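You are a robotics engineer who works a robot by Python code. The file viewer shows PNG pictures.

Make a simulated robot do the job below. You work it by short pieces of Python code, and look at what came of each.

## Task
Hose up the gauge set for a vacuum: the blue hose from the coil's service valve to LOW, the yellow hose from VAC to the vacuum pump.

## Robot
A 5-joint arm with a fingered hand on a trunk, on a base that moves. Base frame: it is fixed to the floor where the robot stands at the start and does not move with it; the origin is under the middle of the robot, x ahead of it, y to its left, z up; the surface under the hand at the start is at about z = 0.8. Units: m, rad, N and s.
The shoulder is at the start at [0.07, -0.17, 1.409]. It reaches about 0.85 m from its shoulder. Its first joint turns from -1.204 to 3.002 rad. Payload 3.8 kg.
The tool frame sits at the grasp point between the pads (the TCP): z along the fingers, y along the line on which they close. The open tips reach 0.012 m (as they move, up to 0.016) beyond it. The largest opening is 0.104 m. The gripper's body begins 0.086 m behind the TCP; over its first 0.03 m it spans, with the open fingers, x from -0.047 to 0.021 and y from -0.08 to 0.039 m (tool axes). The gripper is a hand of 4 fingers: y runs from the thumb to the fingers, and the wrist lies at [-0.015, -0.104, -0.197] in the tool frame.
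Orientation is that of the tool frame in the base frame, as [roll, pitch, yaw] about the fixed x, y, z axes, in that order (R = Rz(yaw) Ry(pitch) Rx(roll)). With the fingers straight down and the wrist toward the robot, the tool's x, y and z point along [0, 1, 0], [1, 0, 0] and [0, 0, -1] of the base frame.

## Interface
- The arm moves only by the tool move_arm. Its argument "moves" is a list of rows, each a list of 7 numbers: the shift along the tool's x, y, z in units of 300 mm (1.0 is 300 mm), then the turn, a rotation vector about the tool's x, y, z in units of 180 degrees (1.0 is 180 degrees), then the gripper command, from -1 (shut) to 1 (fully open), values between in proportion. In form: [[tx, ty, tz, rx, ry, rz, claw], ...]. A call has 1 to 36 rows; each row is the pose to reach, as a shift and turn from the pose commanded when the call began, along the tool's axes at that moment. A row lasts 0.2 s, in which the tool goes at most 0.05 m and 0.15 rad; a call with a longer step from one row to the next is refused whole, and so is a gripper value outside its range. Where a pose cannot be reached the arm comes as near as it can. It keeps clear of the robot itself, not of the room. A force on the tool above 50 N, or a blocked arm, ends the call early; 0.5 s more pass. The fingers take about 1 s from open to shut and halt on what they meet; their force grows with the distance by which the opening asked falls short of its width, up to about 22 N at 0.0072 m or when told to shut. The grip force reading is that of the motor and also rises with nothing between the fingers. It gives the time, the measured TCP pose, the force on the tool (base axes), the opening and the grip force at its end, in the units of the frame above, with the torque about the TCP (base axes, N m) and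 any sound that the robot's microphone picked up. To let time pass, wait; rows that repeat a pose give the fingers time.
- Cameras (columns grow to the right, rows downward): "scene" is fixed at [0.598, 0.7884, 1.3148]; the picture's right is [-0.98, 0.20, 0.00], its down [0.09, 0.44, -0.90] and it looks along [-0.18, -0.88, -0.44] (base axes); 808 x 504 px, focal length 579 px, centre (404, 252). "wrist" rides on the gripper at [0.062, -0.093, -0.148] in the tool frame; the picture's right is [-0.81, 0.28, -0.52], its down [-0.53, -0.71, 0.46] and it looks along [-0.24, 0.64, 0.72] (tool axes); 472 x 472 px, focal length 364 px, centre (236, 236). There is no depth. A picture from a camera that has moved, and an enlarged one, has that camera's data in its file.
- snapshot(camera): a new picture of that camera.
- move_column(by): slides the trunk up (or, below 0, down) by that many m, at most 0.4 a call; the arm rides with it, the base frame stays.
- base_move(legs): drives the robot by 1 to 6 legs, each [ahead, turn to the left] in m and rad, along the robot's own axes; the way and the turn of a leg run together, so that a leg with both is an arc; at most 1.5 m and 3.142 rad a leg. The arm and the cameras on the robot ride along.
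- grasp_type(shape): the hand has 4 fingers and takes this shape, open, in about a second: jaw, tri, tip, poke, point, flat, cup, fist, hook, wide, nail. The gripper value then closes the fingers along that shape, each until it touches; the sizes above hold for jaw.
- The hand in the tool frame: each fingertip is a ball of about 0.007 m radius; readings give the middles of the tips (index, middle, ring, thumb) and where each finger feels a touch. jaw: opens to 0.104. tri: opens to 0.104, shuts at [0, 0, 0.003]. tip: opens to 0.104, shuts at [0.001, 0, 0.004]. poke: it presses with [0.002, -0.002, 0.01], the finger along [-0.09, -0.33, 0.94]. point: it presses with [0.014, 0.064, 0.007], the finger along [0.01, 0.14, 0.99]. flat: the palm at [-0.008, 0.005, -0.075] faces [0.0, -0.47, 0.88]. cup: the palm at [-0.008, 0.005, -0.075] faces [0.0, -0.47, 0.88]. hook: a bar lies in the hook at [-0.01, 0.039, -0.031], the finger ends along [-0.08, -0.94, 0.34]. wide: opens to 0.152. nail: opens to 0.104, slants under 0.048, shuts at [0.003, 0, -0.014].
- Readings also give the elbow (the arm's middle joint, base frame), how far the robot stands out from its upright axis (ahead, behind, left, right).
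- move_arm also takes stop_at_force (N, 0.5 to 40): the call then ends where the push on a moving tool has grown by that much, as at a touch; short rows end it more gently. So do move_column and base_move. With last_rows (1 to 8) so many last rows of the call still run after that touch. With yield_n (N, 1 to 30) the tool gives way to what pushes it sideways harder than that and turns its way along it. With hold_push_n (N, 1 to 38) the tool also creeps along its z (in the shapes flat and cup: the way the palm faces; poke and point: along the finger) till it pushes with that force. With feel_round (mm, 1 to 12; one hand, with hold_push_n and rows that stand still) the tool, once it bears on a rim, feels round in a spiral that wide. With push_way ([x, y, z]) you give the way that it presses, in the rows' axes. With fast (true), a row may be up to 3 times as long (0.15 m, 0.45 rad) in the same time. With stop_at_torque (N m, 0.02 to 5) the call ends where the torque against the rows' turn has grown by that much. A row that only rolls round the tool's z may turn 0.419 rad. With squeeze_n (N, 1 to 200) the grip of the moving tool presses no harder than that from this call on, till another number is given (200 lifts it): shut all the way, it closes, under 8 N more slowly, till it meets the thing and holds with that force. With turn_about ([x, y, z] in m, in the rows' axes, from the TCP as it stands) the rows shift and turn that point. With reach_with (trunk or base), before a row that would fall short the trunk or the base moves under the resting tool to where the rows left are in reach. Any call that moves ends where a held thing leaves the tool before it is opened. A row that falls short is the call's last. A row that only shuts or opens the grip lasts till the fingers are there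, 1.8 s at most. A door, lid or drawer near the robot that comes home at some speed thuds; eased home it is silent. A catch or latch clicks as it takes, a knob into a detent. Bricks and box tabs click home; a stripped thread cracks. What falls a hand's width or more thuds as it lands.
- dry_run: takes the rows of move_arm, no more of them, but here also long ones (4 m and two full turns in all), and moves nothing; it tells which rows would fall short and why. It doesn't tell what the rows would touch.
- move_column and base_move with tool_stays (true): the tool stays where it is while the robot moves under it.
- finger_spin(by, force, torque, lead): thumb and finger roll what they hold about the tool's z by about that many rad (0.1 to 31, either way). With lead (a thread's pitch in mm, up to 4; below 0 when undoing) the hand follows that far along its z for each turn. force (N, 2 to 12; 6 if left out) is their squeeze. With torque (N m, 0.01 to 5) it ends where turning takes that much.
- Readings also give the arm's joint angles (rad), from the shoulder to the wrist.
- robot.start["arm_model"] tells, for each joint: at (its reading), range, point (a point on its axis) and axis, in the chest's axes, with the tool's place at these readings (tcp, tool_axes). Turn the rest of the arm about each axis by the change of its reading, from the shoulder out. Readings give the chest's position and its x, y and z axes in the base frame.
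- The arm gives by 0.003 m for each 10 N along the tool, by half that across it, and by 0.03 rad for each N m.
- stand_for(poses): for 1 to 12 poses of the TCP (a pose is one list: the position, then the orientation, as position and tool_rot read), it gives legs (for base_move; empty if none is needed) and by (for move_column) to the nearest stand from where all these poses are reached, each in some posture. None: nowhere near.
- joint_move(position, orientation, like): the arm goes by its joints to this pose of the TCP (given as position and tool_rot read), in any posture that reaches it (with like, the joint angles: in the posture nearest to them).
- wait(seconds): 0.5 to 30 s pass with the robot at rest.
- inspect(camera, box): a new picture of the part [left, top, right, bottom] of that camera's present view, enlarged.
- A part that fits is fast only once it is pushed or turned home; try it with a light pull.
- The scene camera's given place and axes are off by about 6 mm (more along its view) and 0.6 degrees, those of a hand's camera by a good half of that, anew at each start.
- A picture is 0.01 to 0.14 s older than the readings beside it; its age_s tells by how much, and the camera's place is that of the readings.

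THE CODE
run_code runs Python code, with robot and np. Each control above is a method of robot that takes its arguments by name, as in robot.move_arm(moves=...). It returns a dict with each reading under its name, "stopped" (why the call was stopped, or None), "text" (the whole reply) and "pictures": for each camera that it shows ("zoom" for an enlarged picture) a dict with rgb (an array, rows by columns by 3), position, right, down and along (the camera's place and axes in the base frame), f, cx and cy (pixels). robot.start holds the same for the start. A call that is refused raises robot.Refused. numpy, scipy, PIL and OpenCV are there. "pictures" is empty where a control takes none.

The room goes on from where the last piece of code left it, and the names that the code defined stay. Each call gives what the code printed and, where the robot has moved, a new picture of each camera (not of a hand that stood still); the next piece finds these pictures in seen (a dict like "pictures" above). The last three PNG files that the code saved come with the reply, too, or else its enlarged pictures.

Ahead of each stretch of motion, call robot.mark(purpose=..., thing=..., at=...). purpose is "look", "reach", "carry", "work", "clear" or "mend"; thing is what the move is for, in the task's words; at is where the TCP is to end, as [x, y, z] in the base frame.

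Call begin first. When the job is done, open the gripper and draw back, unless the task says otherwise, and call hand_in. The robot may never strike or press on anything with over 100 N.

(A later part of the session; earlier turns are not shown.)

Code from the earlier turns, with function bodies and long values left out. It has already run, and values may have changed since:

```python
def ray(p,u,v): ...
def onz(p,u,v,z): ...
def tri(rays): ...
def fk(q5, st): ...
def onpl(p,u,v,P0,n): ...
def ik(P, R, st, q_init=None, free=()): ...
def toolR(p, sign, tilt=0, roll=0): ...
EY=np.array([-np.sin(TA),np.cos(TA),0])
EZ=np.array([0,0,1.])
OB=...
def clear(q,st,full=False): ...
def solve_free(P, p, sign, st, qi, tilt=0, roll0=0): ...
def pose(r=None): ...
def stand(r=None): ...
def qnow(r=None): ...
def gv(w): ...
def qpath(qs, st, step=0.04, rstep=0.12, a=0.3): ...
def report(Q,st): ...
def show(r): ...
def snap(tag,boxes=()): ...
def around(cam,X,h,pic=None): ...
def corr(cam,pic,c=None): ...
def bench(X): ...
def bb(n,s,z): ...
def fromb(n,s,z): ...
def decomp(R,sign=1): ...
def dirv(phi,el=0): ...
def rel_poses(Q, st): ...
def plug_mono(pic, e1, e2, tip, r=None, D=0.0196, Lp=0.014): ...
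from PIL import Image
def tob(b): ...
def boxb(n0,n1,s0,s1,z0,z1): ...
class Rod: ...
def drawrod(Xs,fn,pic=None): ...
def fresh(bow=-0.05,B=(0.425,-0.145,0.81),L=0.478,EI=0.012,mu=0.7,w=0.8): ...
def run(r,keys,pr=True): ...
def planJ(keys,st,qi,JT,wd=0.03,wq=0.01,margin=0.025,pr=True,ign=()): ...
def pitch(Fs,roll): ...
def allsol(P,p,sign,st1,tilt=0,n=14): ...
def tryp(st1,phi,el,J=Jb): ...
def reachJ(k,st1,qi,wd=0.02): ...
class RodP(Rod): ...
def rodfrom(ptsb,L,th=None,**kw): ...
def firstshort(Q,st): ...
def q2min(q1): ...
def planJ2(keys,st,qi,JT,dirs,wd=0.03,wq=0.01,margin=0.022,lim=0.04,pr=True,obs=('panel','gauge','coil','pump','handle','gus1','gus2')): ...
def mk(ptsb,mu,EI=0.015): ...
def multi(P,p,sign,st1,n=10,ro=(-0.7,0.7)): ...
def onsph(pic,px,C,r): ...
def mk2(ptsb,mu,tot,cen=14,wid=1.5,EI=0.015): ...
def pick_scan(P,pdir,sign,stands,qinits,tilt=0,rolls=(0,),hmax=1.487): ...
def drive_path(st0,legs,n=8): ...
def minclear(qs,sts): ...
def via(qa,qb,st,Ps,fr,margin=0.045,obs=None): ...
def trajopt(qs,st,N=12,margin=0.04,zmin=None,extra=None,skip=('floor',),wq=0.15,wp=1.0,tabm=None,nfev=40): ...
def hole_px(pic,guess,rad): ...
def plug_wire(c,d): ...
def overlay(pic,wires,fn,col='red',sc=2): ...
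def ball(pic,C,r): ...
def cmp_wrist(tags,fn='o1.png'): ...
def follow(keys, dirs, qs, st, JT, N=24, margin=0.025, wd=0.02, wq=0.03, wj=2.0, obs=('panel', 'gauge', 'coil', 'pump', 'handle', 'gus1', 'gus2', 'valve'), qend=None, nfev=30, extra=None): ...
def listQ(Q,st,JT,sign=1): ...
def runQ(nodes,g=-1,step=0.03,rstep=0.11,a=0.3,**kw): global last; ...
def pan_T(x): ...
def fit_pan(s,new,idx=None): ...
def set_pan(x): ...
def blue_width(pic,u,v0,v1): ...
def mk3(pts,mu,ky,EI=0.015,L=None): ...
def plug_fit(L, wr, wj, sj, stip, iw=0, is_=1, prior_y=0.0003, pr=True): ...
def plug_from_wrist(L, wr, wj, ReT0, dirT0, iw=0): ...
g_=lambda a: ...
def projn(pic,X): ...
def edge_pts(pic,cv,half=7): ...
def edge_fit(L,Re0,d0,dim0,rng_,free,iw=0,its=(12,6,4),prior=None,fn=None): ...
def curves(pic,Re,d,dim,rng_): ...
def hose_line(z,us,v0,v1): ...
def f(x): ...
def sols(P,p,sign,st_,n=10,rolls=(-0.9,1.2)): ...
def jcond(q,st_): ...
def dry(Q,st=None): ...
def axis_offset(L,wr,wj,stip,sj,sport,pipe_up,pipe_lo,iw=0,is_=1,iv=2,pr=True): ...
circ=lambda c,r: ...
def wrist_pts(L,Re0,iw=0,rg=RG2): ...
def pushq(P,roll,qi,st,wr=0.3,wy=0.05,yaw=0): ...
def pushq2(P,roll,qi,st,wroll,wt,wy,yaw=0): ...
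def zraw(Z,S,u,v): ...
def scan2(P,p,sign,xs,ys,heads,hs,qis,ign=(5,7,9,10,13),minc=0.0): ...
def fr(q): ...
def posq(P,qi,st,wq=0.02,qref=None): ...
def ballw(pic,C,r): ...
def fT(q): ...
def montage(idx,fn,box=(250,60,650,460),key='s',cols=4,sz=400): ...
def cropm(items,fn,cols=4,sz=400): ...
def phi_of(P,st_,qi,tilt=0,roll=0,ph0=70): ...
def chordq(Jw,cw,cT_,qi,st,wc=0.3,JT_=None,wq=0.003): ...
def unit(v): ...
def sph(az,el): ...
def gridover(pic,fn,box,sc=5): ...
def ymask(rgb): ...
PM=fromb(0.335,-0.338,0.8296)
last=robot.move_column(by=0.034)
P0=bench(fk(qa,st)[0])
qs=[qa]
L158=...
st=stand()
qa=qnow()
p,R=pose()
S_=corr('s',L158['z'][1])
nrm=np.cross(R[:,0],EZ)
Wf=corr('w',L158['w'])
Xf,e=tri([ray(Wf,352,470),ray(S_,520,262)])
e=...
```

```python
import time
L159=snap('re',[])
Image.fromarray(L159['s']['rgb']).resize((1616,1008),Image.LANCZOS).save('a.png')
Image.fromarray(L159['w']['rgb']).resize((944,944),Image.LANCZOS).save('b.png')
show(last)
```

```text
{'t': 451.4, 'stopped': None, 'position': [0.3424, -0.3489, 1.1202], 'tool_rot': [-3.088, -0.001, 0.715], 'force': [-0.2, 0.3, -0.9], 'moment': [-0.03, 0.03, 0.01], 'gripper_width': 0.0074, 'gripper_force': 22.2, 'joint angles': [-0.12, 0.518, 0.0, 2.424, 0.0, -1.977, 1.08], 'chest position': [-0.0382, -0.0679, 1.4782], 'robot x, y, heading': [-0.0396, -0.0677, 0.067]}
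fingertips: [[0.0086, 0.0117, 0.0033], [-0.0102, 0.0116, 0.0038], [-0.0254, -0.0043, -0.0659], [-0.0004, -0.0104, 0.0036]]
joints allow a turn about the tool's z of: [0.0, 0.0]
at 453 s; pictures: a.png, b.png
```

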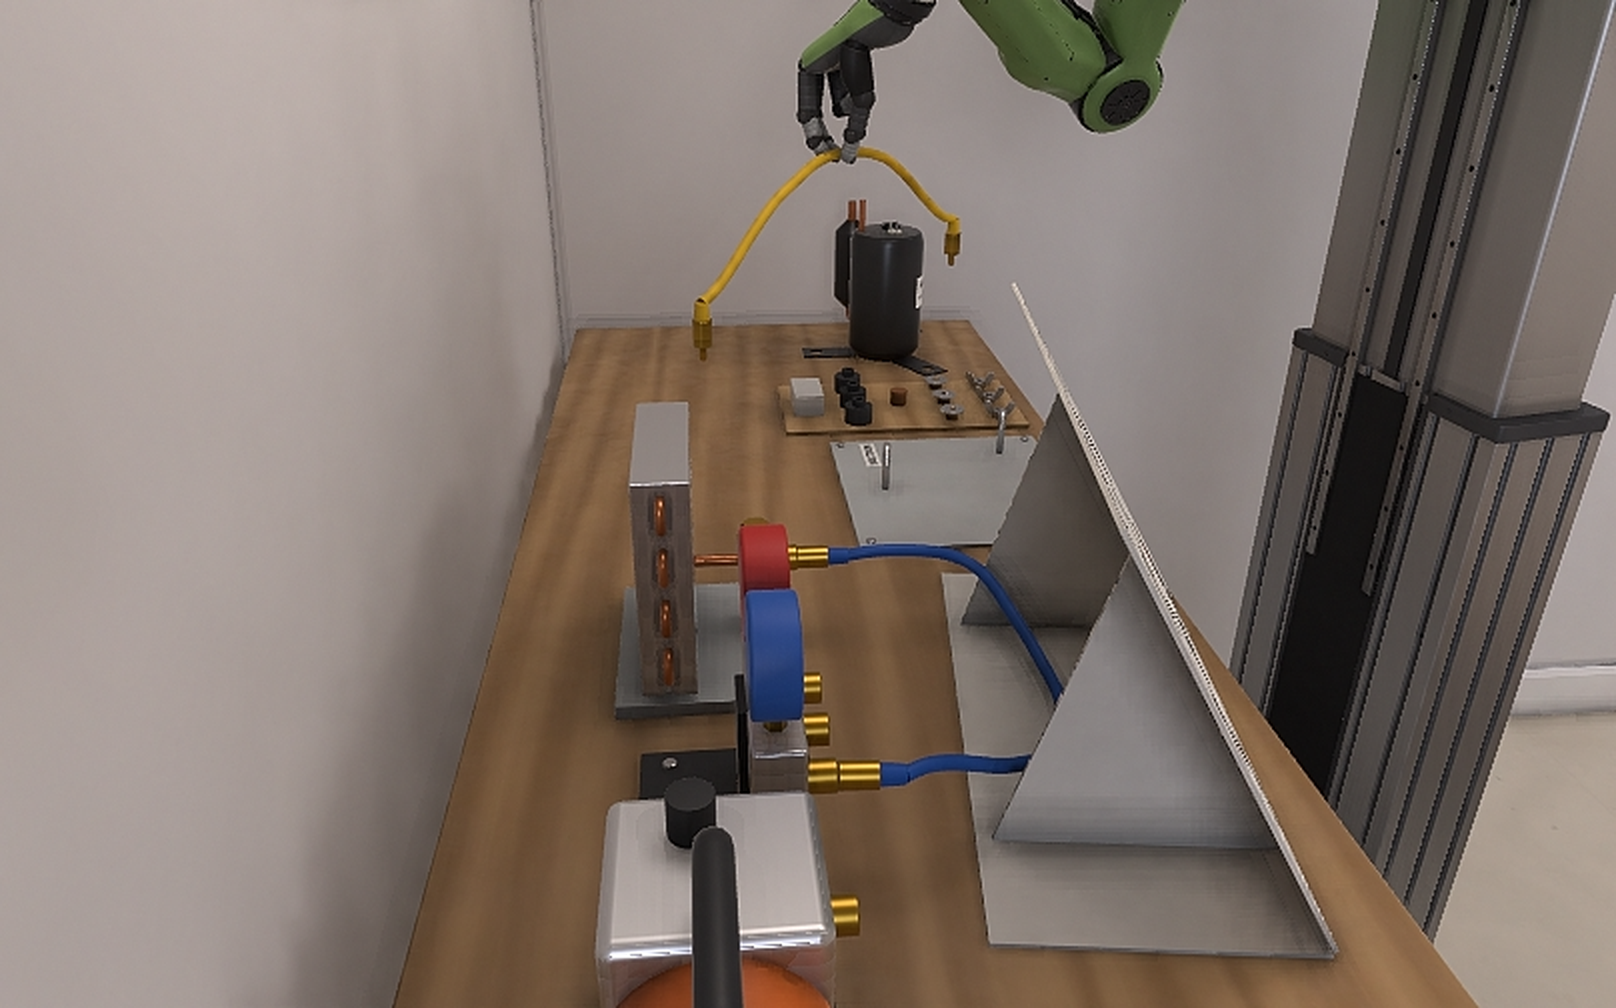

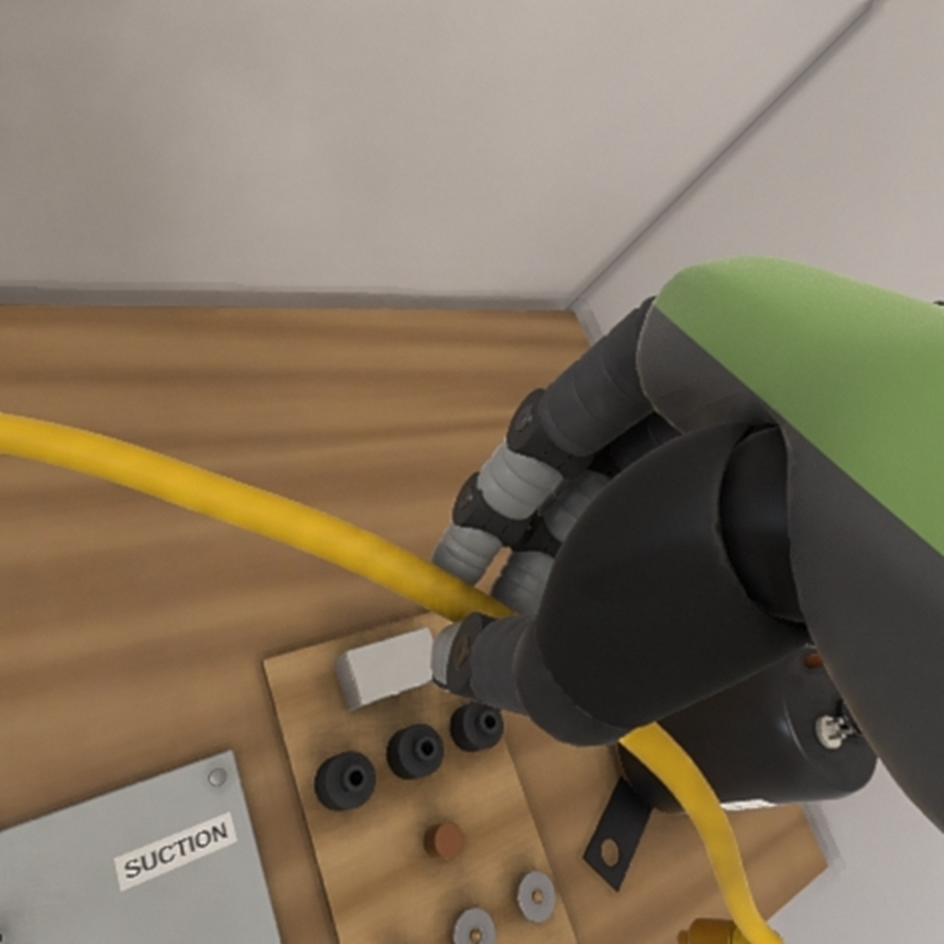

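```python
st0=stand();print(st0)
print({k:OB[k] for k in ('coil','coilbase','parts','parts2','accum','comp','stud','valve')})
for n_,s_ in [(0.47,-0.17),(0.50,-0.17),(0.50,-0.21),(0.53,-0.21),(0.50,-0.25)]:
  for hd in (30,40,50,55):
    out=[]
    for h in (1.36,1.40,1.44,1.478):
        st_=(st0[0],st0[1],np.radians(hd),h);best=None
        for qi,ph in (((-0.3,0.0,1.2,-1.5,2.0),20),((-0.6,0.3,1.8,-1.6,1.5),40),((0,-0.1,0.8,-1.3,2.5),0)):
            q,ph,e=phi_of(fromb(n_,s_,0.8127),st_,np.array(qi),0,0,ph)
            if e<4e-4 and q[1]>q2min(q[0]) and (best is None or ph<best[1]): best=(q,ph)
        if best is None: out.append((h,None));continue
        q,ph=best;c={k:v[0] for k,v in clear(q,st_,True).items() if k!='table' and v[0]<0.04}
        out.append((h,round(ph),q.round(2).tolist(),c))
    print((n_,s_),hd);[print('    ',o) for o in out]
```

```text
[-0.0382 -0.0679  0.073   1.4782]
{'coil': (array([0.5509, 0.0104, 0.8915]), array([0.021 , 0.086 , 0.0915]), array([[ 0.9949,  0.101 ,  0.    ],
       [-0.101 ,  0.9949,  0.    ],
       [ 0.    ,  0.    ,  1.    ]])), 'coilbase': (array([0.5268, 0.0108, 0.807 ]), array([0.067, 0.086, 0.007]), array([[ 0.9949,  0.101 ,  0.    ],
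       [-0.101 ,  0.9949,  0.    ],
       [ 0.    ,  0.    ,  1.    ]])), 'parts': (array([ 0.3209, -0.4623,  0.8185]), array([0.044 , 0.0575, 0.0185]), array([[ 0.9949,  0.101 ,  0.    ],
       [-0.101 ,  0.9949,  0.    ],
       [ 0.    ,  0.    ,  1.    ]])), 'parts2': (array([ 0.1737, -0.4524,  0.812 ]), array([0.0785, 0.0525, 0.012 ]), array([[ 0.9949,  0.101 ,  0.    ],
       [-0.101 ,  0.9949,  0.    ],
       [ 0.    ,  0.    ,  1.    ]])), 'accum': (array([ 0.24 , -0.725,  0.9  ]), array([0.025, 0.025, 0.097]), array([[ 0.9949,  0.101 ,  0.    ],
       [-0.101 ,  0.9949,  0.    ],
       [ 0.    ,  0.    ,  1.    ]])), 'comp': (array([ 0.205, -0.665,  0.883]), array([0.047, 0.049, 0.083]), array([[ 0.9949,  0.101 ,  0.    ],
       [-0.101 ,  0.9949,  0.    ],
       [ 0.    ,  0.    ,  1.    ]])), 'stud': (array([ 0.3125, -0.2383,  0.8285]), array([0.005 , 0.0055, 0.0285]), array([[ 0.9949,  0.101 ,  0.    ],
       [-0.101 ,  0.9949,  0.    ],
       [ 0.    ,  0.    ,  1.    ]])), 'valve': (array([ 0.4824, -0.0007,  0.852 ]), array([0.016, 0.016, 0.052]), array([[ 0.9949,  0.101 ,  0.    ],
       [-0.101 ,  0.9949,  0.    ],
       [ 0.    ,  0.    ,  1.    ]]))}
(0.47, -0.17) 30
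     (1.36, 86, [-0.42, 0.57, 1.84, -0.95, 0.96], {})
     (1.4, -39, [0.23, 0.32, 1.12, -1.94, 2.61], {'coil': 0.014})
     (1.44, -43, [0.31, 0.29, 0.85, -1.77, 2.66], {'coil': 0.016})
     (1.478, 94, [-0.27, 0.4, 1.32, -0.5, 0.68], {})
(0.47, -0.17) 40
     (1.36, 1, [-0.16, 0.5, 1.65, -1.9, 2.23], {'coil': 0.022})
     (1.4, -8, [-0.08, 0.45, 1.43, -1.83, 2.33], {'coil': 0.032})
     (1.44, -15, [0.01, 0.41, 1.19, -1.72, 2.42], {'coil': 0.027})
     (1.478, -22, [0.12, 0.37, 0.91, -1.58, 2.5], {'coil': 0.02})
(0.47, -0.17) 50
     (1.36, 51, [-0.68, 0.77, 1.88, -1.35, 2.01], {})
     (1.4, 31, [-0.49, 0.62, 1.68, -1.47, 2.12], {})
     (1.44, 17, [-0.34, 0.53, 1.45, -1.49, 2.22], {'coil': 0.028})
     (1.478, 7, [-0.21, 0.47, 1.2, -1.44, 2.31], {'coil': 0.02})
(0.47, -0.17) 55
     (1.36, 57, [-0.85, 0.87, 1.89, -1.23, 2.14], {})
     (1.4, 44, [-0.66, 0.7, 1.72, -1.3, 2.14], {})
     (1.44, 31, [-0.51, 0.59, 1.51, -1.34, 2.2], {})
     (1.478, 20, [-0.36, 0.52, 1.28, -1.32, 2.26], {'coil': 0.033})
(0.5, -0.17) 30
     (1.36, 80, [-0.32, 0.56, 1.77, -1.0, 1.0], {})
     (1.4, -41, [0.35, 0.33, 0.93, -1.88, 2.61], {'coil': 0.015})
     (1.44, -47, [0.49, 0.31, 0.54, -1.65, 2.68], {'coil': 0.019})
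     (1.478, 90, [-0.19, 0.41, 1.24, -0.52, 0.71], {})
(0.5, -0.17) 40
     (1.36, 4, [-0.1, 0.53, 1.56, -1.84, 2.16], {'coil': 0.02})
     (1.4, -7, [-0.0, 0.47, 1.33, -1.78, 2.29], {'coil': 0.017})
     (1.44, -16, [0.1, 0.43, 1.06, -1.67, 2.39], {'coil': 0.009})
     (1.478, -24, [0.26, 0.39, 0.68, -1.5, 2.48], {'coil': 0.006})
(0.5, -0.17) 50
     (1.36, 66, [-0.74, 0.88, 1.82, -1.1, 1.89], {})
     (1.4, 42, [-0.5, 0.68, 1.63, -1.32, 1.98], {})
     (1.44, 23, [-0.31, 0.57, 1.39, -1.4, 2.13], {'coil': 0.015})
     (1.478, 10, [-0.15, 0.5, 1.11, -1.37, 2.24], {'coil': 0.015})
(0.5, -0.17) 55
     (1.36, 67, [-0.87, 0.95, 1.82, -1.06, 2.09], {})
     (1.4, 54, [-0.68, 0.77, 1.66, -1.14, 2.03], {})
     (1.44, 39, [-0.49, 0.64, 1.46, -1.23, 2.09], {})
     (1.478, 25, [-0.33, 0.55, 1.21, -1.24, 2.17], {'coil': 0.018})
(0.5, -0.21) 30
     (1.36, -28, [0.18, 0.43, 1.28, -1.98, 2.4], {})
     (1.4, -34, [0.25, 0.39, 1.05, -1.85, 2.48], {})
     (1.44, -40, [0.37, 0.36, 0.71, -1.67, 2.56], {})
     (1.478, 86, [-0.23, 0.47, 1.23, -0.49, 0.81], {})
(0.5, -0.21) 40
     (1.36, 50, [-0.49, 0.74, 1.78, -1.29, 1.75], {})
     (1.4, 10, [-0.19, 0.56, 1.47, -1.61, 2.1], {})
     (1.44, -4, [-0.04, 0.49, 1.18, -1.58, 2.25], {})
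     (1.478, -14, [0.11, 0.44, 0.85, -1.46, 2.36], {})
(0.5, -0.21) 50
     (1.36, 65, [-0.86, 0.97, 1.8, -1.01, 2.04], {})
     (1.4, 52, [-0.66, 0.77, 1.64, -1.1, 1.98], {})
     (1.44, 35, [-0.47, 0.64, 1.43, -1.21, 2.05], {})
     (1.478, 21, [-0.29, 0.55, 1.18, -1.23, 2.15], {})
(0.5, -0.21) 55
     (1.36, 63, [-0.98, 1.01, 1.79, -0.99, 2.24], {})
     (1.4, 56, [-0.79, 0.83, 1.64, -1.02, 2.11], {})
     (1.44, 45, [-0.62, 0.69, 1.46, -1.07, 2.09], {})
     (1.478, 33, [-0.45, 0.6, 1.23, -1.09, 2.14], {})
(0.53, -0.21) 30
     (1.36, -32, [0.3, 0.44, 1.09, -1.93, 2.41], {})
     (1.4, -39, [0.4, 0.4, 0.8, -1.77, 2.5], {})
     (1.44, 79, [-0.21, 0.52, 1.34, -0.68, 0.94], {})
     (1.478, 82, [-0.13, 0.47, 1.13, -0.51, 0.84], {})
(0.53, -0.21) 40
     (1.36, None)
     (1.4, 12, [-0.12, 0.57, 1.37, -1.56, 2.03], {})
     (1.44, -5, [0.06, 0.5, 1.03, -1.53, 2.22], {})
     (1.478, -24, [0.39, 0.46, 0.38, -1.32, 2.4], {})
(0.53, -0.21) 50
     (1.36, 74, [-0.86, 1.03, 1.7, -0.83, 1.96], {})
     (1.4, 65, [-0.67, 0.84, 1.56, -0.89, 1.84], {})
     (1.44, 44, [-0.45, 0.68, 1.37, -1.06, 1.93], {})
     (1.478, 25, [-0.23, 0.58, 1.08, -1.15, 2.06], {})
(0.53, -0.21) 55
     (1.36, 69, [-0.98, 1.07, 1.7, -0.86, 2.2], {})
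     (1.4, 64, [-0.79, 0.88, 1.55, -0.86, 2.02], {})
     (1.44, 53, [-0.6, 0.73, 1.38, -0.92, 1.98], {})
     (1.478, 39, [-0.41, 0.63, 1.15, -0.98, 2.03], {})
(0.5, -0.25) 30
     (1.36, -14, [0.04, 0.51, 1.41, -1.87, 2.2], {})
     (1.4, -23, [0.13, 0.46, 1.16, -1.78, 2.32], {})
     (1.44, -32, [0.25, 0.42, 0.84, -1.64, 2.43], {})
     (1.478, 82, [-0.27, 0.52, 1.2, -0.47, 0.92], {})
(0.5, -0.25) 40
     (1.36, 71, [-0.74, 0.94, 1.76, -0.88, 1.72], {})
     (1.4, 36, [-0.44, 0.68, 1.58, -1.27, 1.89], {})
     (1.44, 12, [-0.21, 0.56, 1.29, -1.41, 2.1], {})
     (1.478, -3, [-0.03, 0.5, 0.97, -1.37, 2.23], {})
(0.5, -0.25) 50
     (1.36, 62, [-0.97, 1.03, 1.76, -0.94, 2.2], {})
     (1.4, 55, [-0.78, 0.84, 1.61, -0.97, 2.05], {})
     (1.44, 43, [-0.59, 0.7, 1.43, -1.03, 2.04], {})
     (1.478, 29, [-0.41, 0.6, 1.2, -1.07, 2.1], {})
(0.5, -0.25) 55
     (1.36, 59, [-1.08, 1.06, 1.75, -0.93, 2.39], {})
     (1.4, 55, [-0.89, 0.87, 1.6, -0.93, 2.21], {})
     (1.44, 47, [-0.71, 0.74, 1.42, -0.94, 2.13], {})
     (1.478, 38, [-0.54, 0.64, 1.21, -0.95, 2.13], {})
at 453 s; pictures: none, as the robot has not moved
```

```python
st0=stand()
for h in (1.478,1.43,1.38,1.33):
  st_=np.r_[st0[:3],h]
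  for ph in (78,84):
    out=[]
    for P in [(0.62,-0.41,1.10),(0.62,-0.41,0.975),(0.54,-0.43,0.93),(0.46,-0.45,0.885),(0.455,-0.45,0.817)]:
        best=None
        for qi in ((0.1,0.5,1.5,-0.8,0.3),(0,0.5,2.0,-1.4,0.7),(0.3,0.5,1.0,-0.3,0.3)):
            q,ro,e=solve_free(fromb(*P),dirv(ph),1,st_,np.array(qi),0,-0.2)
            if e<4e-4 and (best is None or abs(ro)<abs(best[1])): best=(q,ro)
        out.append(None if best is None else (round(np.degrees(best[1])),best[0].round(2).tolist()))
    print(h,ph);[print('    ',o) for o in out]
```

```text
1.478 78
     (-35, [0.01, 0.7, 1.58, -0.43, 0.74])
     (-32, [0.13, 0.51, 1.12, -0.11, 0.54])
     (-26, [-0.08, 0.56, 1.22, -0.13, 0.64])
     (-19, [-0.24, 0.59, 1.23, -0.09, 0.71])
     (-22, [-0.05, 0.46, 0.74, 0.27, 0.55])
1.478 84
     (-41, [-0.02, 0.72, 1.51, -0.2, 0.74])
     (-42, [0.14, 0.5, 0.94, 0.26, 0.5])
     (-33, [-0.07, 0.56, 1.09, 0.16, 0.59])
     (-26, [-0.23, 0.58, 1.11, 0.17, 0.65])
     None
1.43 78
     (-37, [-0.0, 0.78, 1.7, -0.52, 0.82])
     (-33, [0.07, 0.57, 1.33, -0.26, 0.62])
     (-26, [-0.15, 0.65, 1.43, -0.28, 0.74])
     (-18, [-0.34, 0.7, 1.46, -0.25, 0.83])
     (-19, [-0.21, 0.55, 1.13, -0.02, 0.67])
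1.43 84
     (-41, [-0.04, 0.82, 1.64, -0.31, 0.84])
     (-41, [0.05, 0.58, 1.22, 0.03, 0.59])
     (-31, [-0.17, 0.66, 1.35, -0.05, 0.71])
     (-23, [-0.35, 0.71, 1.39, -0.05, 0.78])
     (-27, [-0.19, 0.54, 0.98, 0.28, 0.6])
1.38 78
     (-40, [-0.01, 0.88, 1.8, -0.59, 0.92])
     (-34, [0.03, 0.65, 1.5, -0.38, 0.69])
     (-26, [-0.21, 0.76, 1.61, -0.41, 0.86])
     (-18, [-0.43, 0.85, 1.65, -0.39, 0.99])
     (-18, [-0.32, 0.66, 1.39, -0.2, 0.79])
1.38 84
     (-43, [-0.05, 0.93, 1.75, -0.4, 0.95])
     (-40, [0.0, 0.67, 1.42, -0.13, 0.69])
     (-30, [-0.24, 0.78, 1.55, -0.21, 0.84])
     (-20, [-0.45, 0.86, 1.6, -0.23, 0.95])
     (-23, [-0.33, 0.66, 1.31, 0.01, 0.74])
1.33 78
     (-42, [-0.01, 0.99, 1.89, -0.65, 1.02])
     (-36, [0.0, 0.74, 1.64, -0.47, 0.78])
     (-27, [-0.27, 0.9, 1.76, -0.52, 1.0])
     (-16, [-0.53, 1.05, 1.82, -0.51, 1.21])
     (-17, [-0.41, 0.8, 1.6, -0.35, 0.94])
1.33 84
     (-44, [-0.06, 1.06, 1.85, -0.48, 1.08])
     (-41, [-0.03, 0.77, 1.57, -0.26, 0.79])
     (-29, [-0.3, 0.93, 1.71, -0.34, 1.0])
     (-17, [-0.56, 1.09, 1.78, -0.37, 1.19])
     (-21, [-0.43, 0.81, 1.55, -0.18, 0.9])
at 453 s; pictures: none, as the robot has not moved
```

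```python
st0=stand()
qA,ro,e=solve_free(fromb(0.575,-0.41,1.11),dirv(79),1,st0,np.array((0.0,0.7,1.6,-0.5,0.75)),0,-0.5);print(qA.round(2),np.degrees(ro),e)
qM,ro2,e2=solve_free(fromb(0.49,-0.355,1.125),dirv(58),1,st0,(qA+qnow())/2,0,-0.2);print(qM.round(2),np.degrees(ro2),e2)
Q=qpath([qnow(),qM,qA],st0,step=0.02,rstep=0.07)
for q in Q[::2]:
    p,r,_=fk(q,st0);print(q.round(2),bench(p).round(3),[float(v) for v in decomp(r).values()],'near',bench(p+0.2*r[:,0]).round(2),'far',bench(p-0.22*r[:,0]).round(2))
report(Q,st0);print(dry(Q))
```

```text
[-0.15  0.83  1.76 -0.53  0.9 ] -31.873113011466653 6.37217623574769e-11
[-0.08  0.66  2.16 -1.43  0.92] -13.234157101158125 2.308176995759643e-09
[-0.12  0.52  2.41 -1.96  1.07] [ 0.381 -0.313  1.122] [41.6, 0.2, 2.4] near [ 0.52 -0.17  1.12] far [ 0.23 -0.48  1.12]
[-0.11  0.55  2.37 -1.87  1.04] [ 0.401 -0.32   1.122] [44.7, 0.4, -0.2] near [ 0.53 -0.17  1.12] far [ 0.26 -0.49  1.12]
[-0.09  0.59  2.3  -1.72  0.98] [ 0.435 -0.333  1.123] [50.1, 0.2, -5.0] near [ 0.55 -0.17  1.12] far [ 0.31 -0.51  1.12]
[-0.08  0.63  2.21 -1.53  0.93] [ 0.472 -0.348  1.125] [55.6, -0.2, -10.4] near [ 0.57 -0.17  1.12] far [ 0.37 -0.54  1.13]
[-0.08  0.68  2.11 -1.31  0.91] [ 0.508 -0.363  1.125] [60.4, 0.4, -16.2] near [ 0.59 -0.18  1.13] far [ 0.42 -0.56  1.12]
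[-0.09  0.73  2.   -1.07  0.91] [ 0.54  -0.379  1.124] [65.9, 0.7, -21.9] near [ 0.6  -0.19  1.13] far [ 0.47 -0.59  1.12]
[-0.11  0.78  1.89 -0.82  0.9 ] [ 0.563 -0.394  1.12 ] [71.9, 0.5, -27.2] near [ 0.61 -0.2   1.12] far [ 0.52 -0.61  1.12]
[-0.14  0.82  1.8  -0.62  0.9 ] [ 0.573 -0.405  1.114] [76.6, 0.2, -30.5] near [ 0.6  -0.21  1.11] far [ 0.54 -0.62  1.11]
[-0.15  0.83  1.76 -0.53  0.9 ] [ 0.575 -0.41   1.11 ] [79.0, -0.0, -31.9] near [ 0.59 -0.21  1.11] far [ 0.56 -0.63  1.11]
17 rows; end [ 0.5306 -0.466   1.11  ] [-0.15  0.83  1.76 -0.53  0.9 ] {}
every row is in reach
at 453 s; pictures: scene, wrist
```

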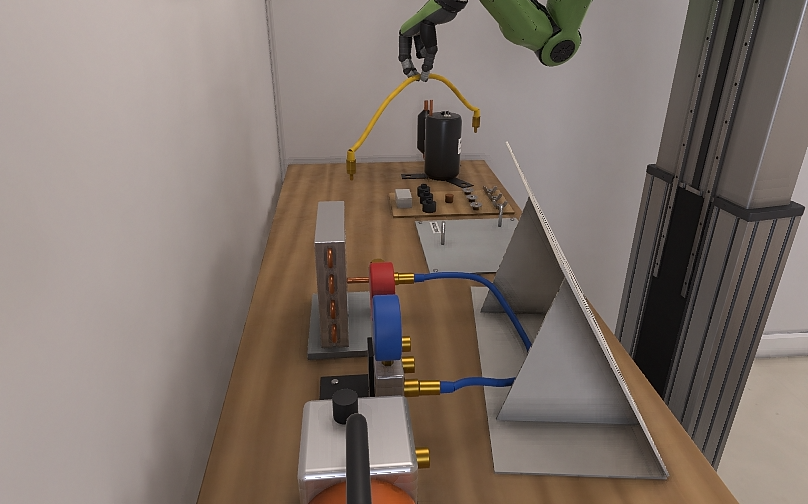

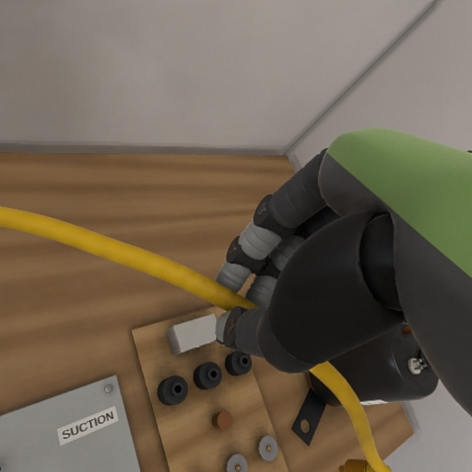

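```python
robot.mark(purpose='mend',thing='yellow hose',at=[float(v) for v in fromb(0.575,-0.41,1.0)])
ok=runQ([qM,qA],g=-1,step=0.02,rstep=0.07)
if ok:
    last=robot.move_column(by=-0.11);show(last)
L160=snap('lay',[('scene',[260,40,500,260])])
```

```text
17 rows; end [ 0.5306 -0.466   1.11  ] [-0.15  0.83  1.76 -0.53  0.9 ] {}
every row is in reach
{'t': 457.9, 'stopped': None, 'position': [0.5304, -0.4654, 1.1087], 'tool_rot': [2.587, 0.0, 1.377], 'force': [0.4, -1.0, -0.6], 'moment': [0.02, 0.0, 0.0], 'gripper_width': 0.0073, 'gripper_force': 21.9, 'joint angles': [-0.152, 0.831, 0.0, 1.766, 0.0, -0.532, 0.901], 'chest position': [-0.0383, -0.0683, 1.4782], 'robot x, y, heading': [-0.0396, -0.0677, 0.067]}
fingertips: [[0.0086, 0.0117, 0.0033], [-0.0102, 0.0116, 0.0038], [-0.0254, -0.0043, -0.0659], [-0.0004, -0.0104, 0.0036]]
joints allow a turn about the tool's z of: [0.0, 0.0]
{'t': 460.1, 'stopped': None, 'position': [0.5307, -0.4656, 0.9977], 'tool_rot': [2.587, 0.0, 1.378], 'force': [0.8, -0.8, -0.8], 'moment': [0.0, 0.0, 0.03], 'gripper_width': 0.0073, 'gripper_force': 22.3, 'joint angles': [-0.15, 0.829, 0.0, 1.763, 0.0, -0.531, 0.899], 'chest position': [-0.0383, -0.0689, 1.3678], 'robot x, y, heading': [-0.0396, -0.0677, 0.067]}
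fingertips: [[0.0086, 0.0117, 0.0033], [-0.0102, 0.0116, 0.0038], [-0.0254, -0.0043, -0.0659], [-0.0004, -0.0104, 0.0036]]
at 462 s; pictures: scene, wrist, z1.png
```

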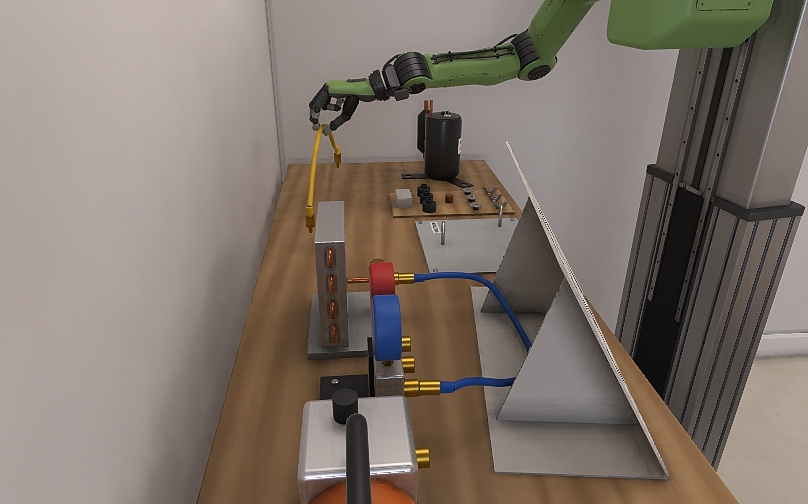

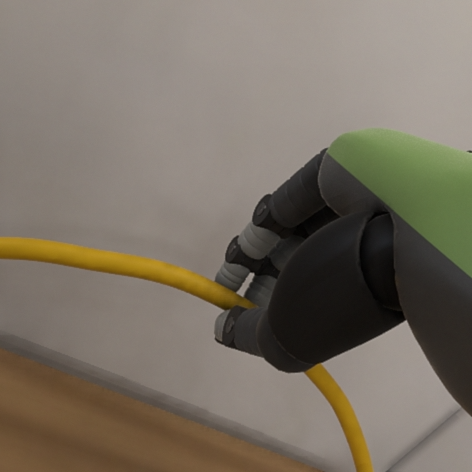

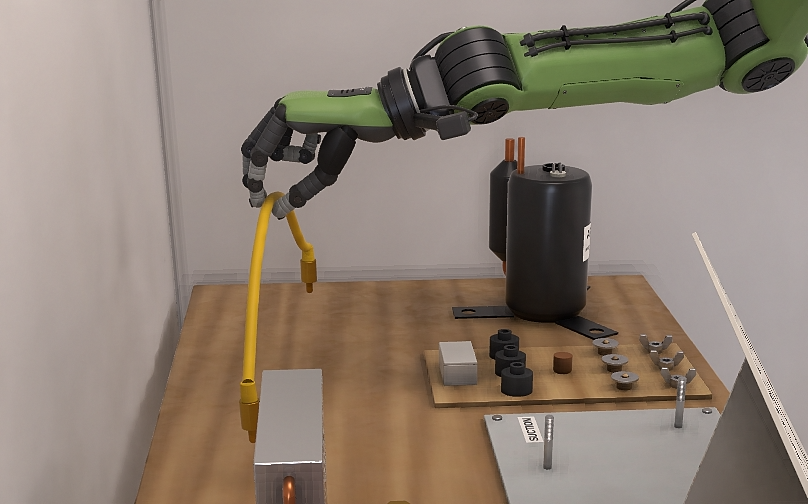

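```python
Z=corr('s',L160['z'][0]);p,R=pose()
for name,j,t,ss in (('near',(249,381),(252,443),(-0.23,-0.21,-0.19)),('far',(307,247),(310,292),(-0.60,-0.62,-0.64))):
    for s_ in ss:
        J=onpl(Z,*j,fromb(0,s_,0),EY);T=onpl(Z,*t,fromb(0,s_,0),EY);print(name,bench(J).round(3),bench(T).round(3),np.linalg.norm(J-T).round(4),np.linalg.norm(J-p).round(3))
st0=stand();nodes=[];q=qnow()
for P in [(0.568,-0.412,0.968),(0.53,-0.424,0.935),(0.48,-0.44,0.895),(0.458,-0.447,0.86),(0.455,-0.448,0.817)]:
    q,ro,e=solve_free(fromb(*P),dirv(78),1,st0,q,0,-0.4);nodes.append(q);print(P,q.round(2),round(np.degrees(ro)),e.round(5),clear(q,st0,True))
Q=qpath([qnow()]+nodes,st0,step=0.016,rstep=0.07);report(Q,st0);print(dry(Q))
```

```text
near [ 0.593 -0.23   0.888] [ 0.595 -0.23   0.83 ] 0.0585 0.211
near [ 0.592 -0.21   0.896] [ 0.593 -0.21   0.839] 0.0574 0.224
near [ 0.59  -0.19   0.904] [ 0.592 -0.19   0.848] 0.0563 0.239
far [ 0.545 -0.6    0.898] [ 0.544 -0.6    0.846] 0.0519 0.217
far [ 0.545 -0.62   0.892] [ 0.544 -0.62   0.84 ] 0.0526 0.237
far [ 0.545 -0.64   0.887] [ 0.545 -0.64   0.833] 0.0534 0.258
(0.568, -0.412, 0.968) [-0.15  0.77  1.71 -0.51  0.85] -30 0.0 {}
(0.53, -0.424, 0.935) [-0.26  0.81  1.71 -0.49  0.92] -25 0.0 {}
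(0.48, -0.44, 0.895) [-0.39  0.85  1.7  -0.44  0.98] -20 0.0 {}
(0.458, -0.447, 0.86) [-0.41  0.8   1.62 -0.37  0.94] -18 0.0 {'parts': (0.032, 12)}
(0.455, -0.448, 0.817) [-0.34  0.69  1.46 -0.25  0.82] -18 0.0 {'table': (0.025, 12), 'parts': (-0.006, 12)}
20 rows; end [ 0.4074 -0.4917  0.817 ] [-0.34  0.69  1.46 -0.25  0.82] {'parts': (-0.009, 12), 'table': (0.025, 12)}
every row is in reach
at 465 s; pictures: scene, wrist
```

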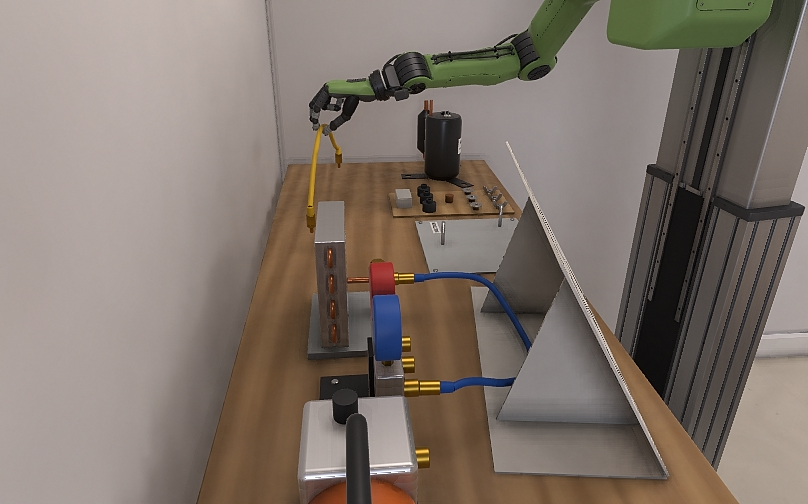

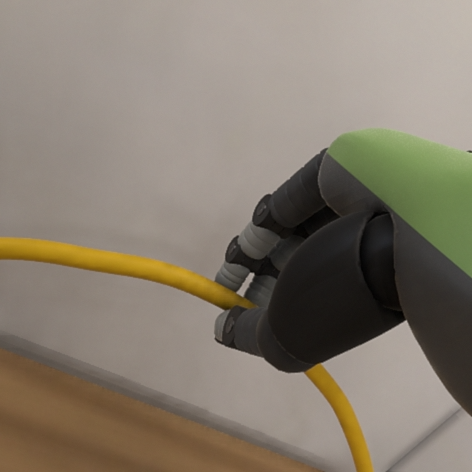

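```python
st0=stand();nodes=[];q=qnow()
for P in [(0.570,-0.411,0.968),(0.535,-0.423,0.937),(0.488,-0.438,0.898),(0.467,-0.445,0.862)]:
    q,ro,e=solve_free(fromb(*P),dirv(78),1,st0,q,0,-0.4);nodes.append(q)
robot.mark(purpose='mend',thing='yellow hose',at=[float(v) for v in fromb(0.465,-0.446,0.825)])
ok=runQ(nodes,g=-1,step=0.015,rstep=0.07)
L161=snap('lay2',[('scene',[280,100,480,260])])
```

```text
16 rows; end [ 0.4197 -0.4899  0.862 ] [-0.38  0.79  1.61 -0.37  0.92] {'parts': (0.036, 12)}
every row is in reach
{'t': 468.4, 'stopped': None, 'position': [0.4207, -0.4897, 0.8613], 'tool_rot': [2.819, 0.001, 1.36], 'force': [0.6, 0.3, 0.2], 'moment': [0.01, -0.02, 0.03], 'gripper_width': 0.007, 'gripper_force': 21.8, 'joint angles': [-0.38, 0.785, 0.0, 1.607, 0.0, -0.37, 0.922], 'chest position': [-0.0382, -0.0688, 1.3678], 'robot x, y, heading': [-0.0396, -0.0677, 0.067]}
fingertips: [[0.0086, 0.0118, 0.0041], [-0.0084, 0.012, 0.0047], [-0.0254, -0.0043, -0.0659], [-0.0004, -0.0104, 0.0036]]
joints allow a turn about the tool's z of: [0.0, 0.0]
at 469 s; pictures: scene, wrist, z1.png
```

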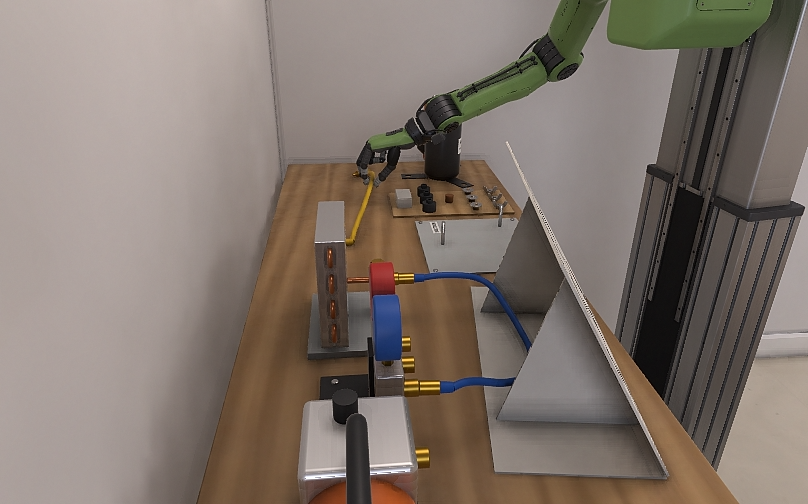

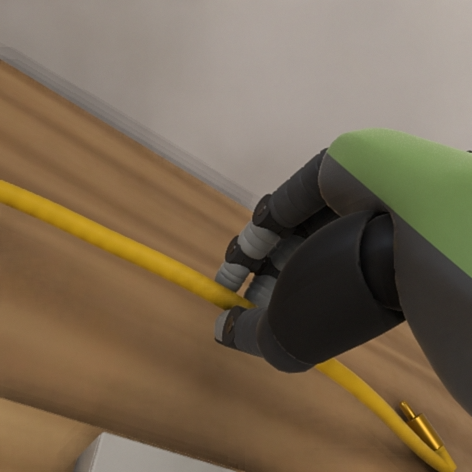

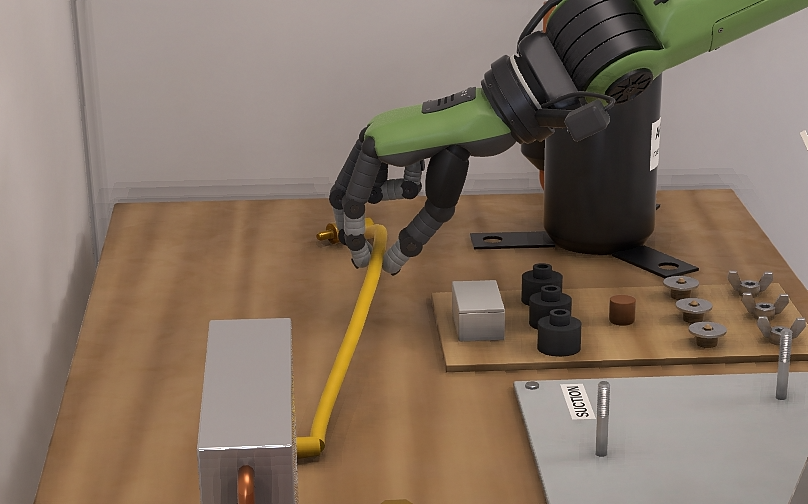

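```python
L162=snap('lay3',[('wrist',[352,352,472,472]),('scene',[320,215,385,256]),('scene',[340,155,405,196])])
W=corr('w',L162['w']);Z=corr('s',L161['z'][0])
T=onz(W,404,403,0.8097);J=onz(W,452,468,0.8097);print('far tip',bench(T).round(3),'joint',bench(J).round(3),np.linalg.norm(T-J),np.degrees(np.arctan2(*bench(T-J)[[1,0]])))
print('far tip scene',bench(onz(Z,318,237,0.8097)).round(3),'near joint',bench(onz(Z,320,447,0.8097)).round(3),bench(onz(Z,296,448,0.8097)).round(3))
```

```text
far tip [ 0.508 -0.65   0.81 ] joint [ 0.467 -0.681  0.81 ] 0.05242872592339046 37.183991327980706
far tip scene [ 0.509 -0.642  0.81 ] near joint [ 0.516 -0.225  0.81 ] [ 0.531 -0.225  0.81 ]
at 469 s; pictures: z1.png, z2.png, z3.png
```

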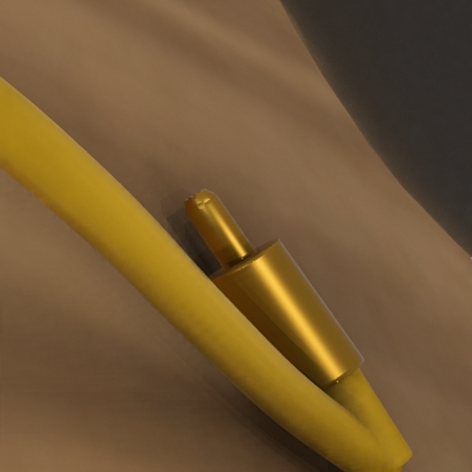

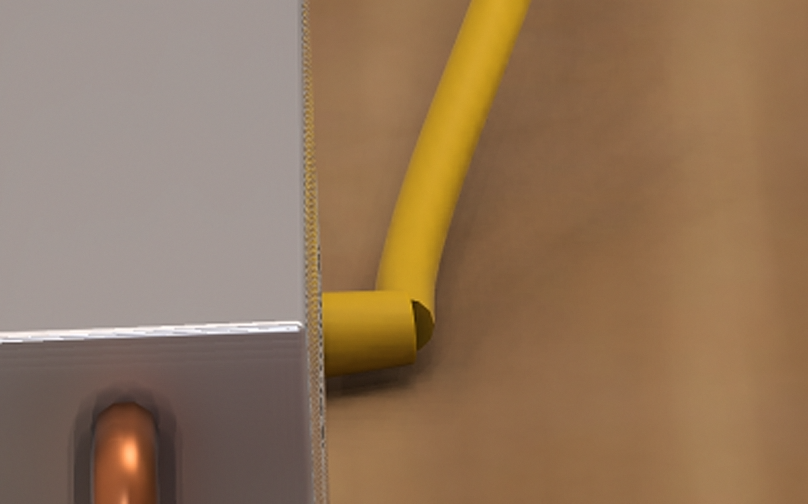

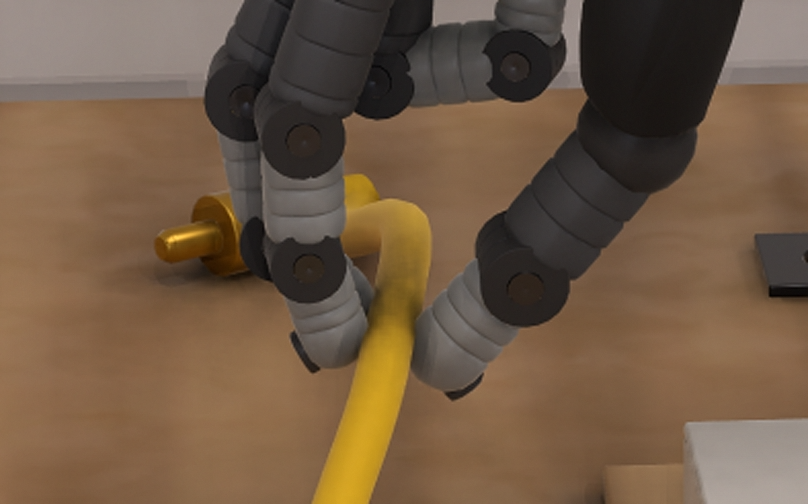

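```python
last=robot.move_column(by=-0.038,stop_at_force=6);show(last)
if not last['stopped']:
    p,_=pose()
    robot.mark(purpose='clear',thing='yellow hose',at=[float(p[0]),float(p[1]),0.97])
    last=robot.move_arm(moves=[[0,0,0,0,0,0,gv(0.03)]]);show(last)
L163=snap('lay4',[('scene',[280,100,480,260])])
```

```text
{'t': 471.6, 'stopped': None, 'position': [0.4202, -0.4899, 0.8241], 'tool_rot': [2.819, 0.001, 1.36], 'force': [0.0, -0.6, 0.2], 'moment': [-0.01, 0.02, 0.01], 'gripper_width': 0.007, 'gripper_force': 21.8, 'joint angles': [-0.379, 0.78, 0.0, 1.599, 0.0, -0.361, 0.915], 'chest position': [-0.0376, -0.0687, 1.3325], 'robot x, y, heading': [-0.0396, -0.0677, 0.067]}
fingertips: [[0.0086, 0.0118, 0.0041], [-0.0084, 0.012, 0.0047], [-0.0254, -0.0043, -0.0659], [-0.0004, -0.0104, 0.0036]]
{'t': 472.7, 'stopped': None, 'position': [0.4203, -0.4901, 0.8241], 'tool_rot': [2.819, 0.001, 1.36], 'force': [-0.6, -0.4, -0.5], 'moment': [0.02, 0.03, -0.01], 'gripper_width': 0.0306, 'gripper_force': 0.1, 'joint angles': [-0.379, 0.78, 0.0, 1.599, 0.0, -0.363, 0.915], 'chest position': [-0.0376, -0.0687, 1.3325], 'robot x, y, heading': [-0.0396, -0.0677, 0.067]}
mean force: [-0.19, -0.14, 0.02]
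fingertips: [[0.0076, 0.0214, 0.0034], [-0.009, 0.0218, 0.0041], [-0.0254, -0.0076, -0.0554], [0.0002, -0.0223, 0.0024]]
joints allow a turn about the tool's z of: [0.0, 0.0]
at 473 s; pictures: scene, wrist, z1.png
```

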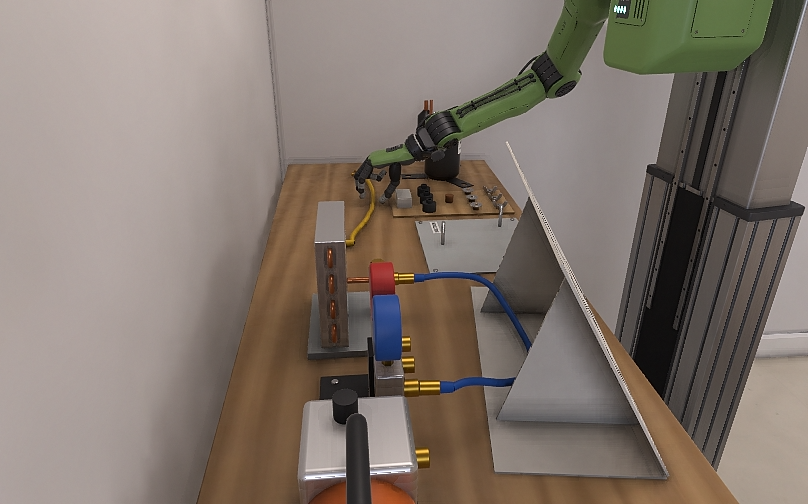

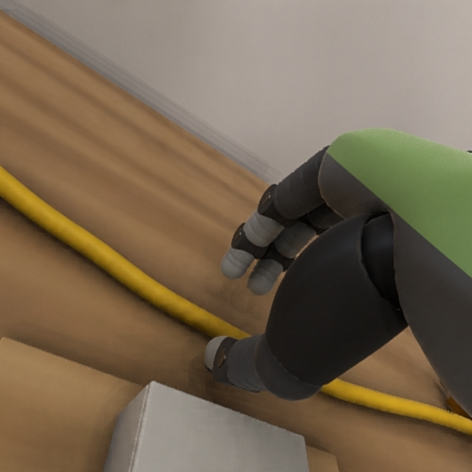

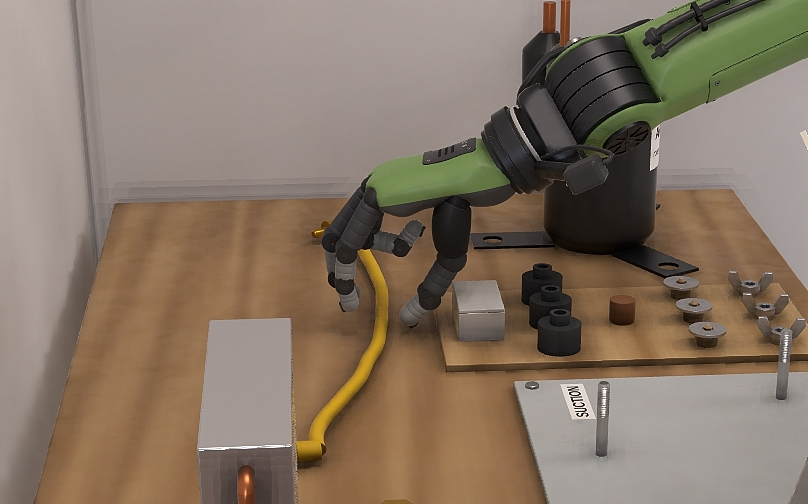

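```python
L164=snap('lay5',[('scene',[320,215,385,256])])
Z=corr('s',L164['z'][0]);st0=stand()
for hd in (35,40,45,50):
  for ph in (-5,5,15):
    for ro in (0,8):
      for o in pick_scan(fromb(0.545,-0.215,0.8127),dirv(ph),1,[(st0[0],st0[1],hd)],[(0.0,0.5,1.1,-1.5,2.2)],rolls=(ro,)): print(hd,ph,o[1:])
```

```text
35 -5 (0, np.float64(1.357), [0.08, 0.54, 1.33, -1.8, 2.11], {'coil': (0.047, 0)})
35 -5 (8, np.float64(1.479), [0.24, 0.45, 0.72, -1.25, 2.1], {})
35 5 (0, np.float64(1.339), [0.01, 0.58, 1.47, -1.79, 2.0], {'coil': (0.052, 0)})
35 5 (8, np.float64(1.466), [0.14, 0.47, 0.91, -1.27, 1.98], {})
35 15 (0, np.float64(1.331), [-0.06, 0.61, 1.57, -1.73, 1.89], {'coil': (0.057, 4)})
35 15 (8, np.float64(1.458), [0.06, 0.49, 1.03, -1.25, 1.85], {})
40 -5 (0, np.float64(1.438), [0.1, 0.52, 0.97, -1.5, 2.19], {'coil': (0.047, 0)})
40 5 (0, np.float64(1.417), [-0.01, 0.55, 1.18, -1.52, 2.09], {'coil': (0.052, 0)})
40 15 (0, np.float64(1.402), [-0.1, 0.59, 1.33, -1.5, 1.98], {'coil': (0.057, 4)})
45 5 (0, np.float64(1.475), [0.03, 0.53, 0.85, -1.28, 2.14], {'coil': (0.052, 0)})
45 15 (0, np.float64(1.458), [-0.09, 0.56, 1.06, -1.29, 2.05], {'coil': (0.057, 4)})
at 473 s; pictures: z1.png
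```

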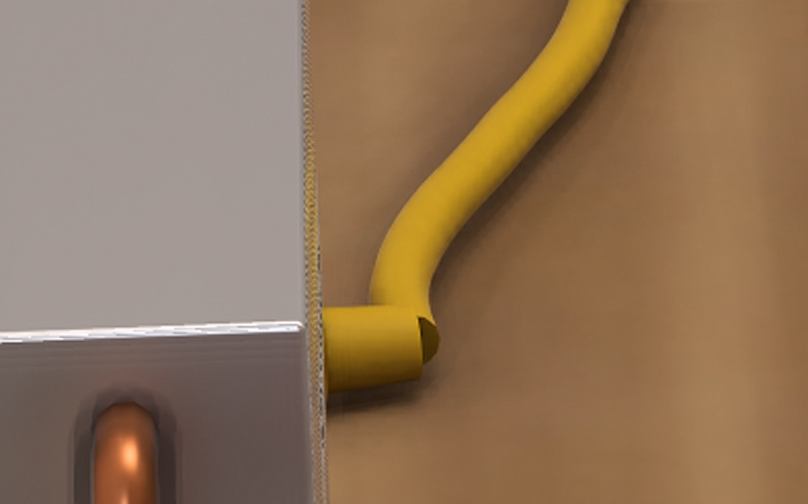

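```python
st0=stand();stA=np.r_[st0[:3],1.472];stB=np.r_[st0[:2],np.radians(40),1.472]
sw=drive_path(stA,[(0,stB[2]-stA[2])],12)
print('turn first',minclear([qnow()],sw))
qG,sG,e=ik(fromb(0.545,-0.215,0.8127),toolR(dirv(0),1),stB,np.array([0.0,0.5,1.1,-1.5,2.2]),free=(3,));print(qG,sG)
for P,ph in (((0.55,-0.20,0.96),15),((0.57,-0.15,1.0),25),((0.55,-0.20,0.93),10)):
    qP,ro,e=solve_free(fromb(*P),dirv(ph),1,stB,qG,0,0);print(P,qP.round(2),round(np.degrees(ro)),e.round(4),bench(fk(qP,stA)[0]).round(3))
    Q=qpath([qnow(),qP],stA);report(Q,stA);print('  sweep',minclear([qP],sw),'zmin',min(fk(q,stA)[0][2] for q in Q))
```

```text
turn first {'coil': (0.054, 9)}
[ 0.0433  0.5328  1.0832 -1.5178  2.1373] [-0.0376 -0.0687  0.6981  1.4272]
(0.55, -0.2, 0.96) [-0.11  0.65  1.58 -1.78  1.98] -4 0.0 [ 0.365 -0.516  0.96 ]
19 rows; end [ 0.3114 -0.5498  0.96  ] [-0.11  0.65  1.58 -1.78  1.98] {'comp': (0.049, 10)}
  sweep {'comp': (0.049, 10)} zmin 0.9419922269069496
(0.57, -0.15, 1.0) [-0.03  0.65  1.68 -1.82  1.79] -2 0.0 [ 0.411 -0.487  1.   ]
17 rows; end [ 0.3596 -0.5257  1.    ] [-0.03  0.65  1.68 -1.82  1.79] {}
  sweep {} zmin 0.9604962410415404
(0.55, -0.2, 0.93) [-0.06  0.61  1.45 -1.72  2.03] -2 0.0 [ 0.365 -0.516  0.93 ]
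20 rows; end [ 0.3114 -0.5498  0.93  ] [-0.06  0.61  1.45 -1.72  2.03] {'comp': (0.036, 10)}
  sweep {'comp': (0.036, 10)} zmin 0.9228155998229624
at 473 s; pictures: none, as the robot has not moved
```

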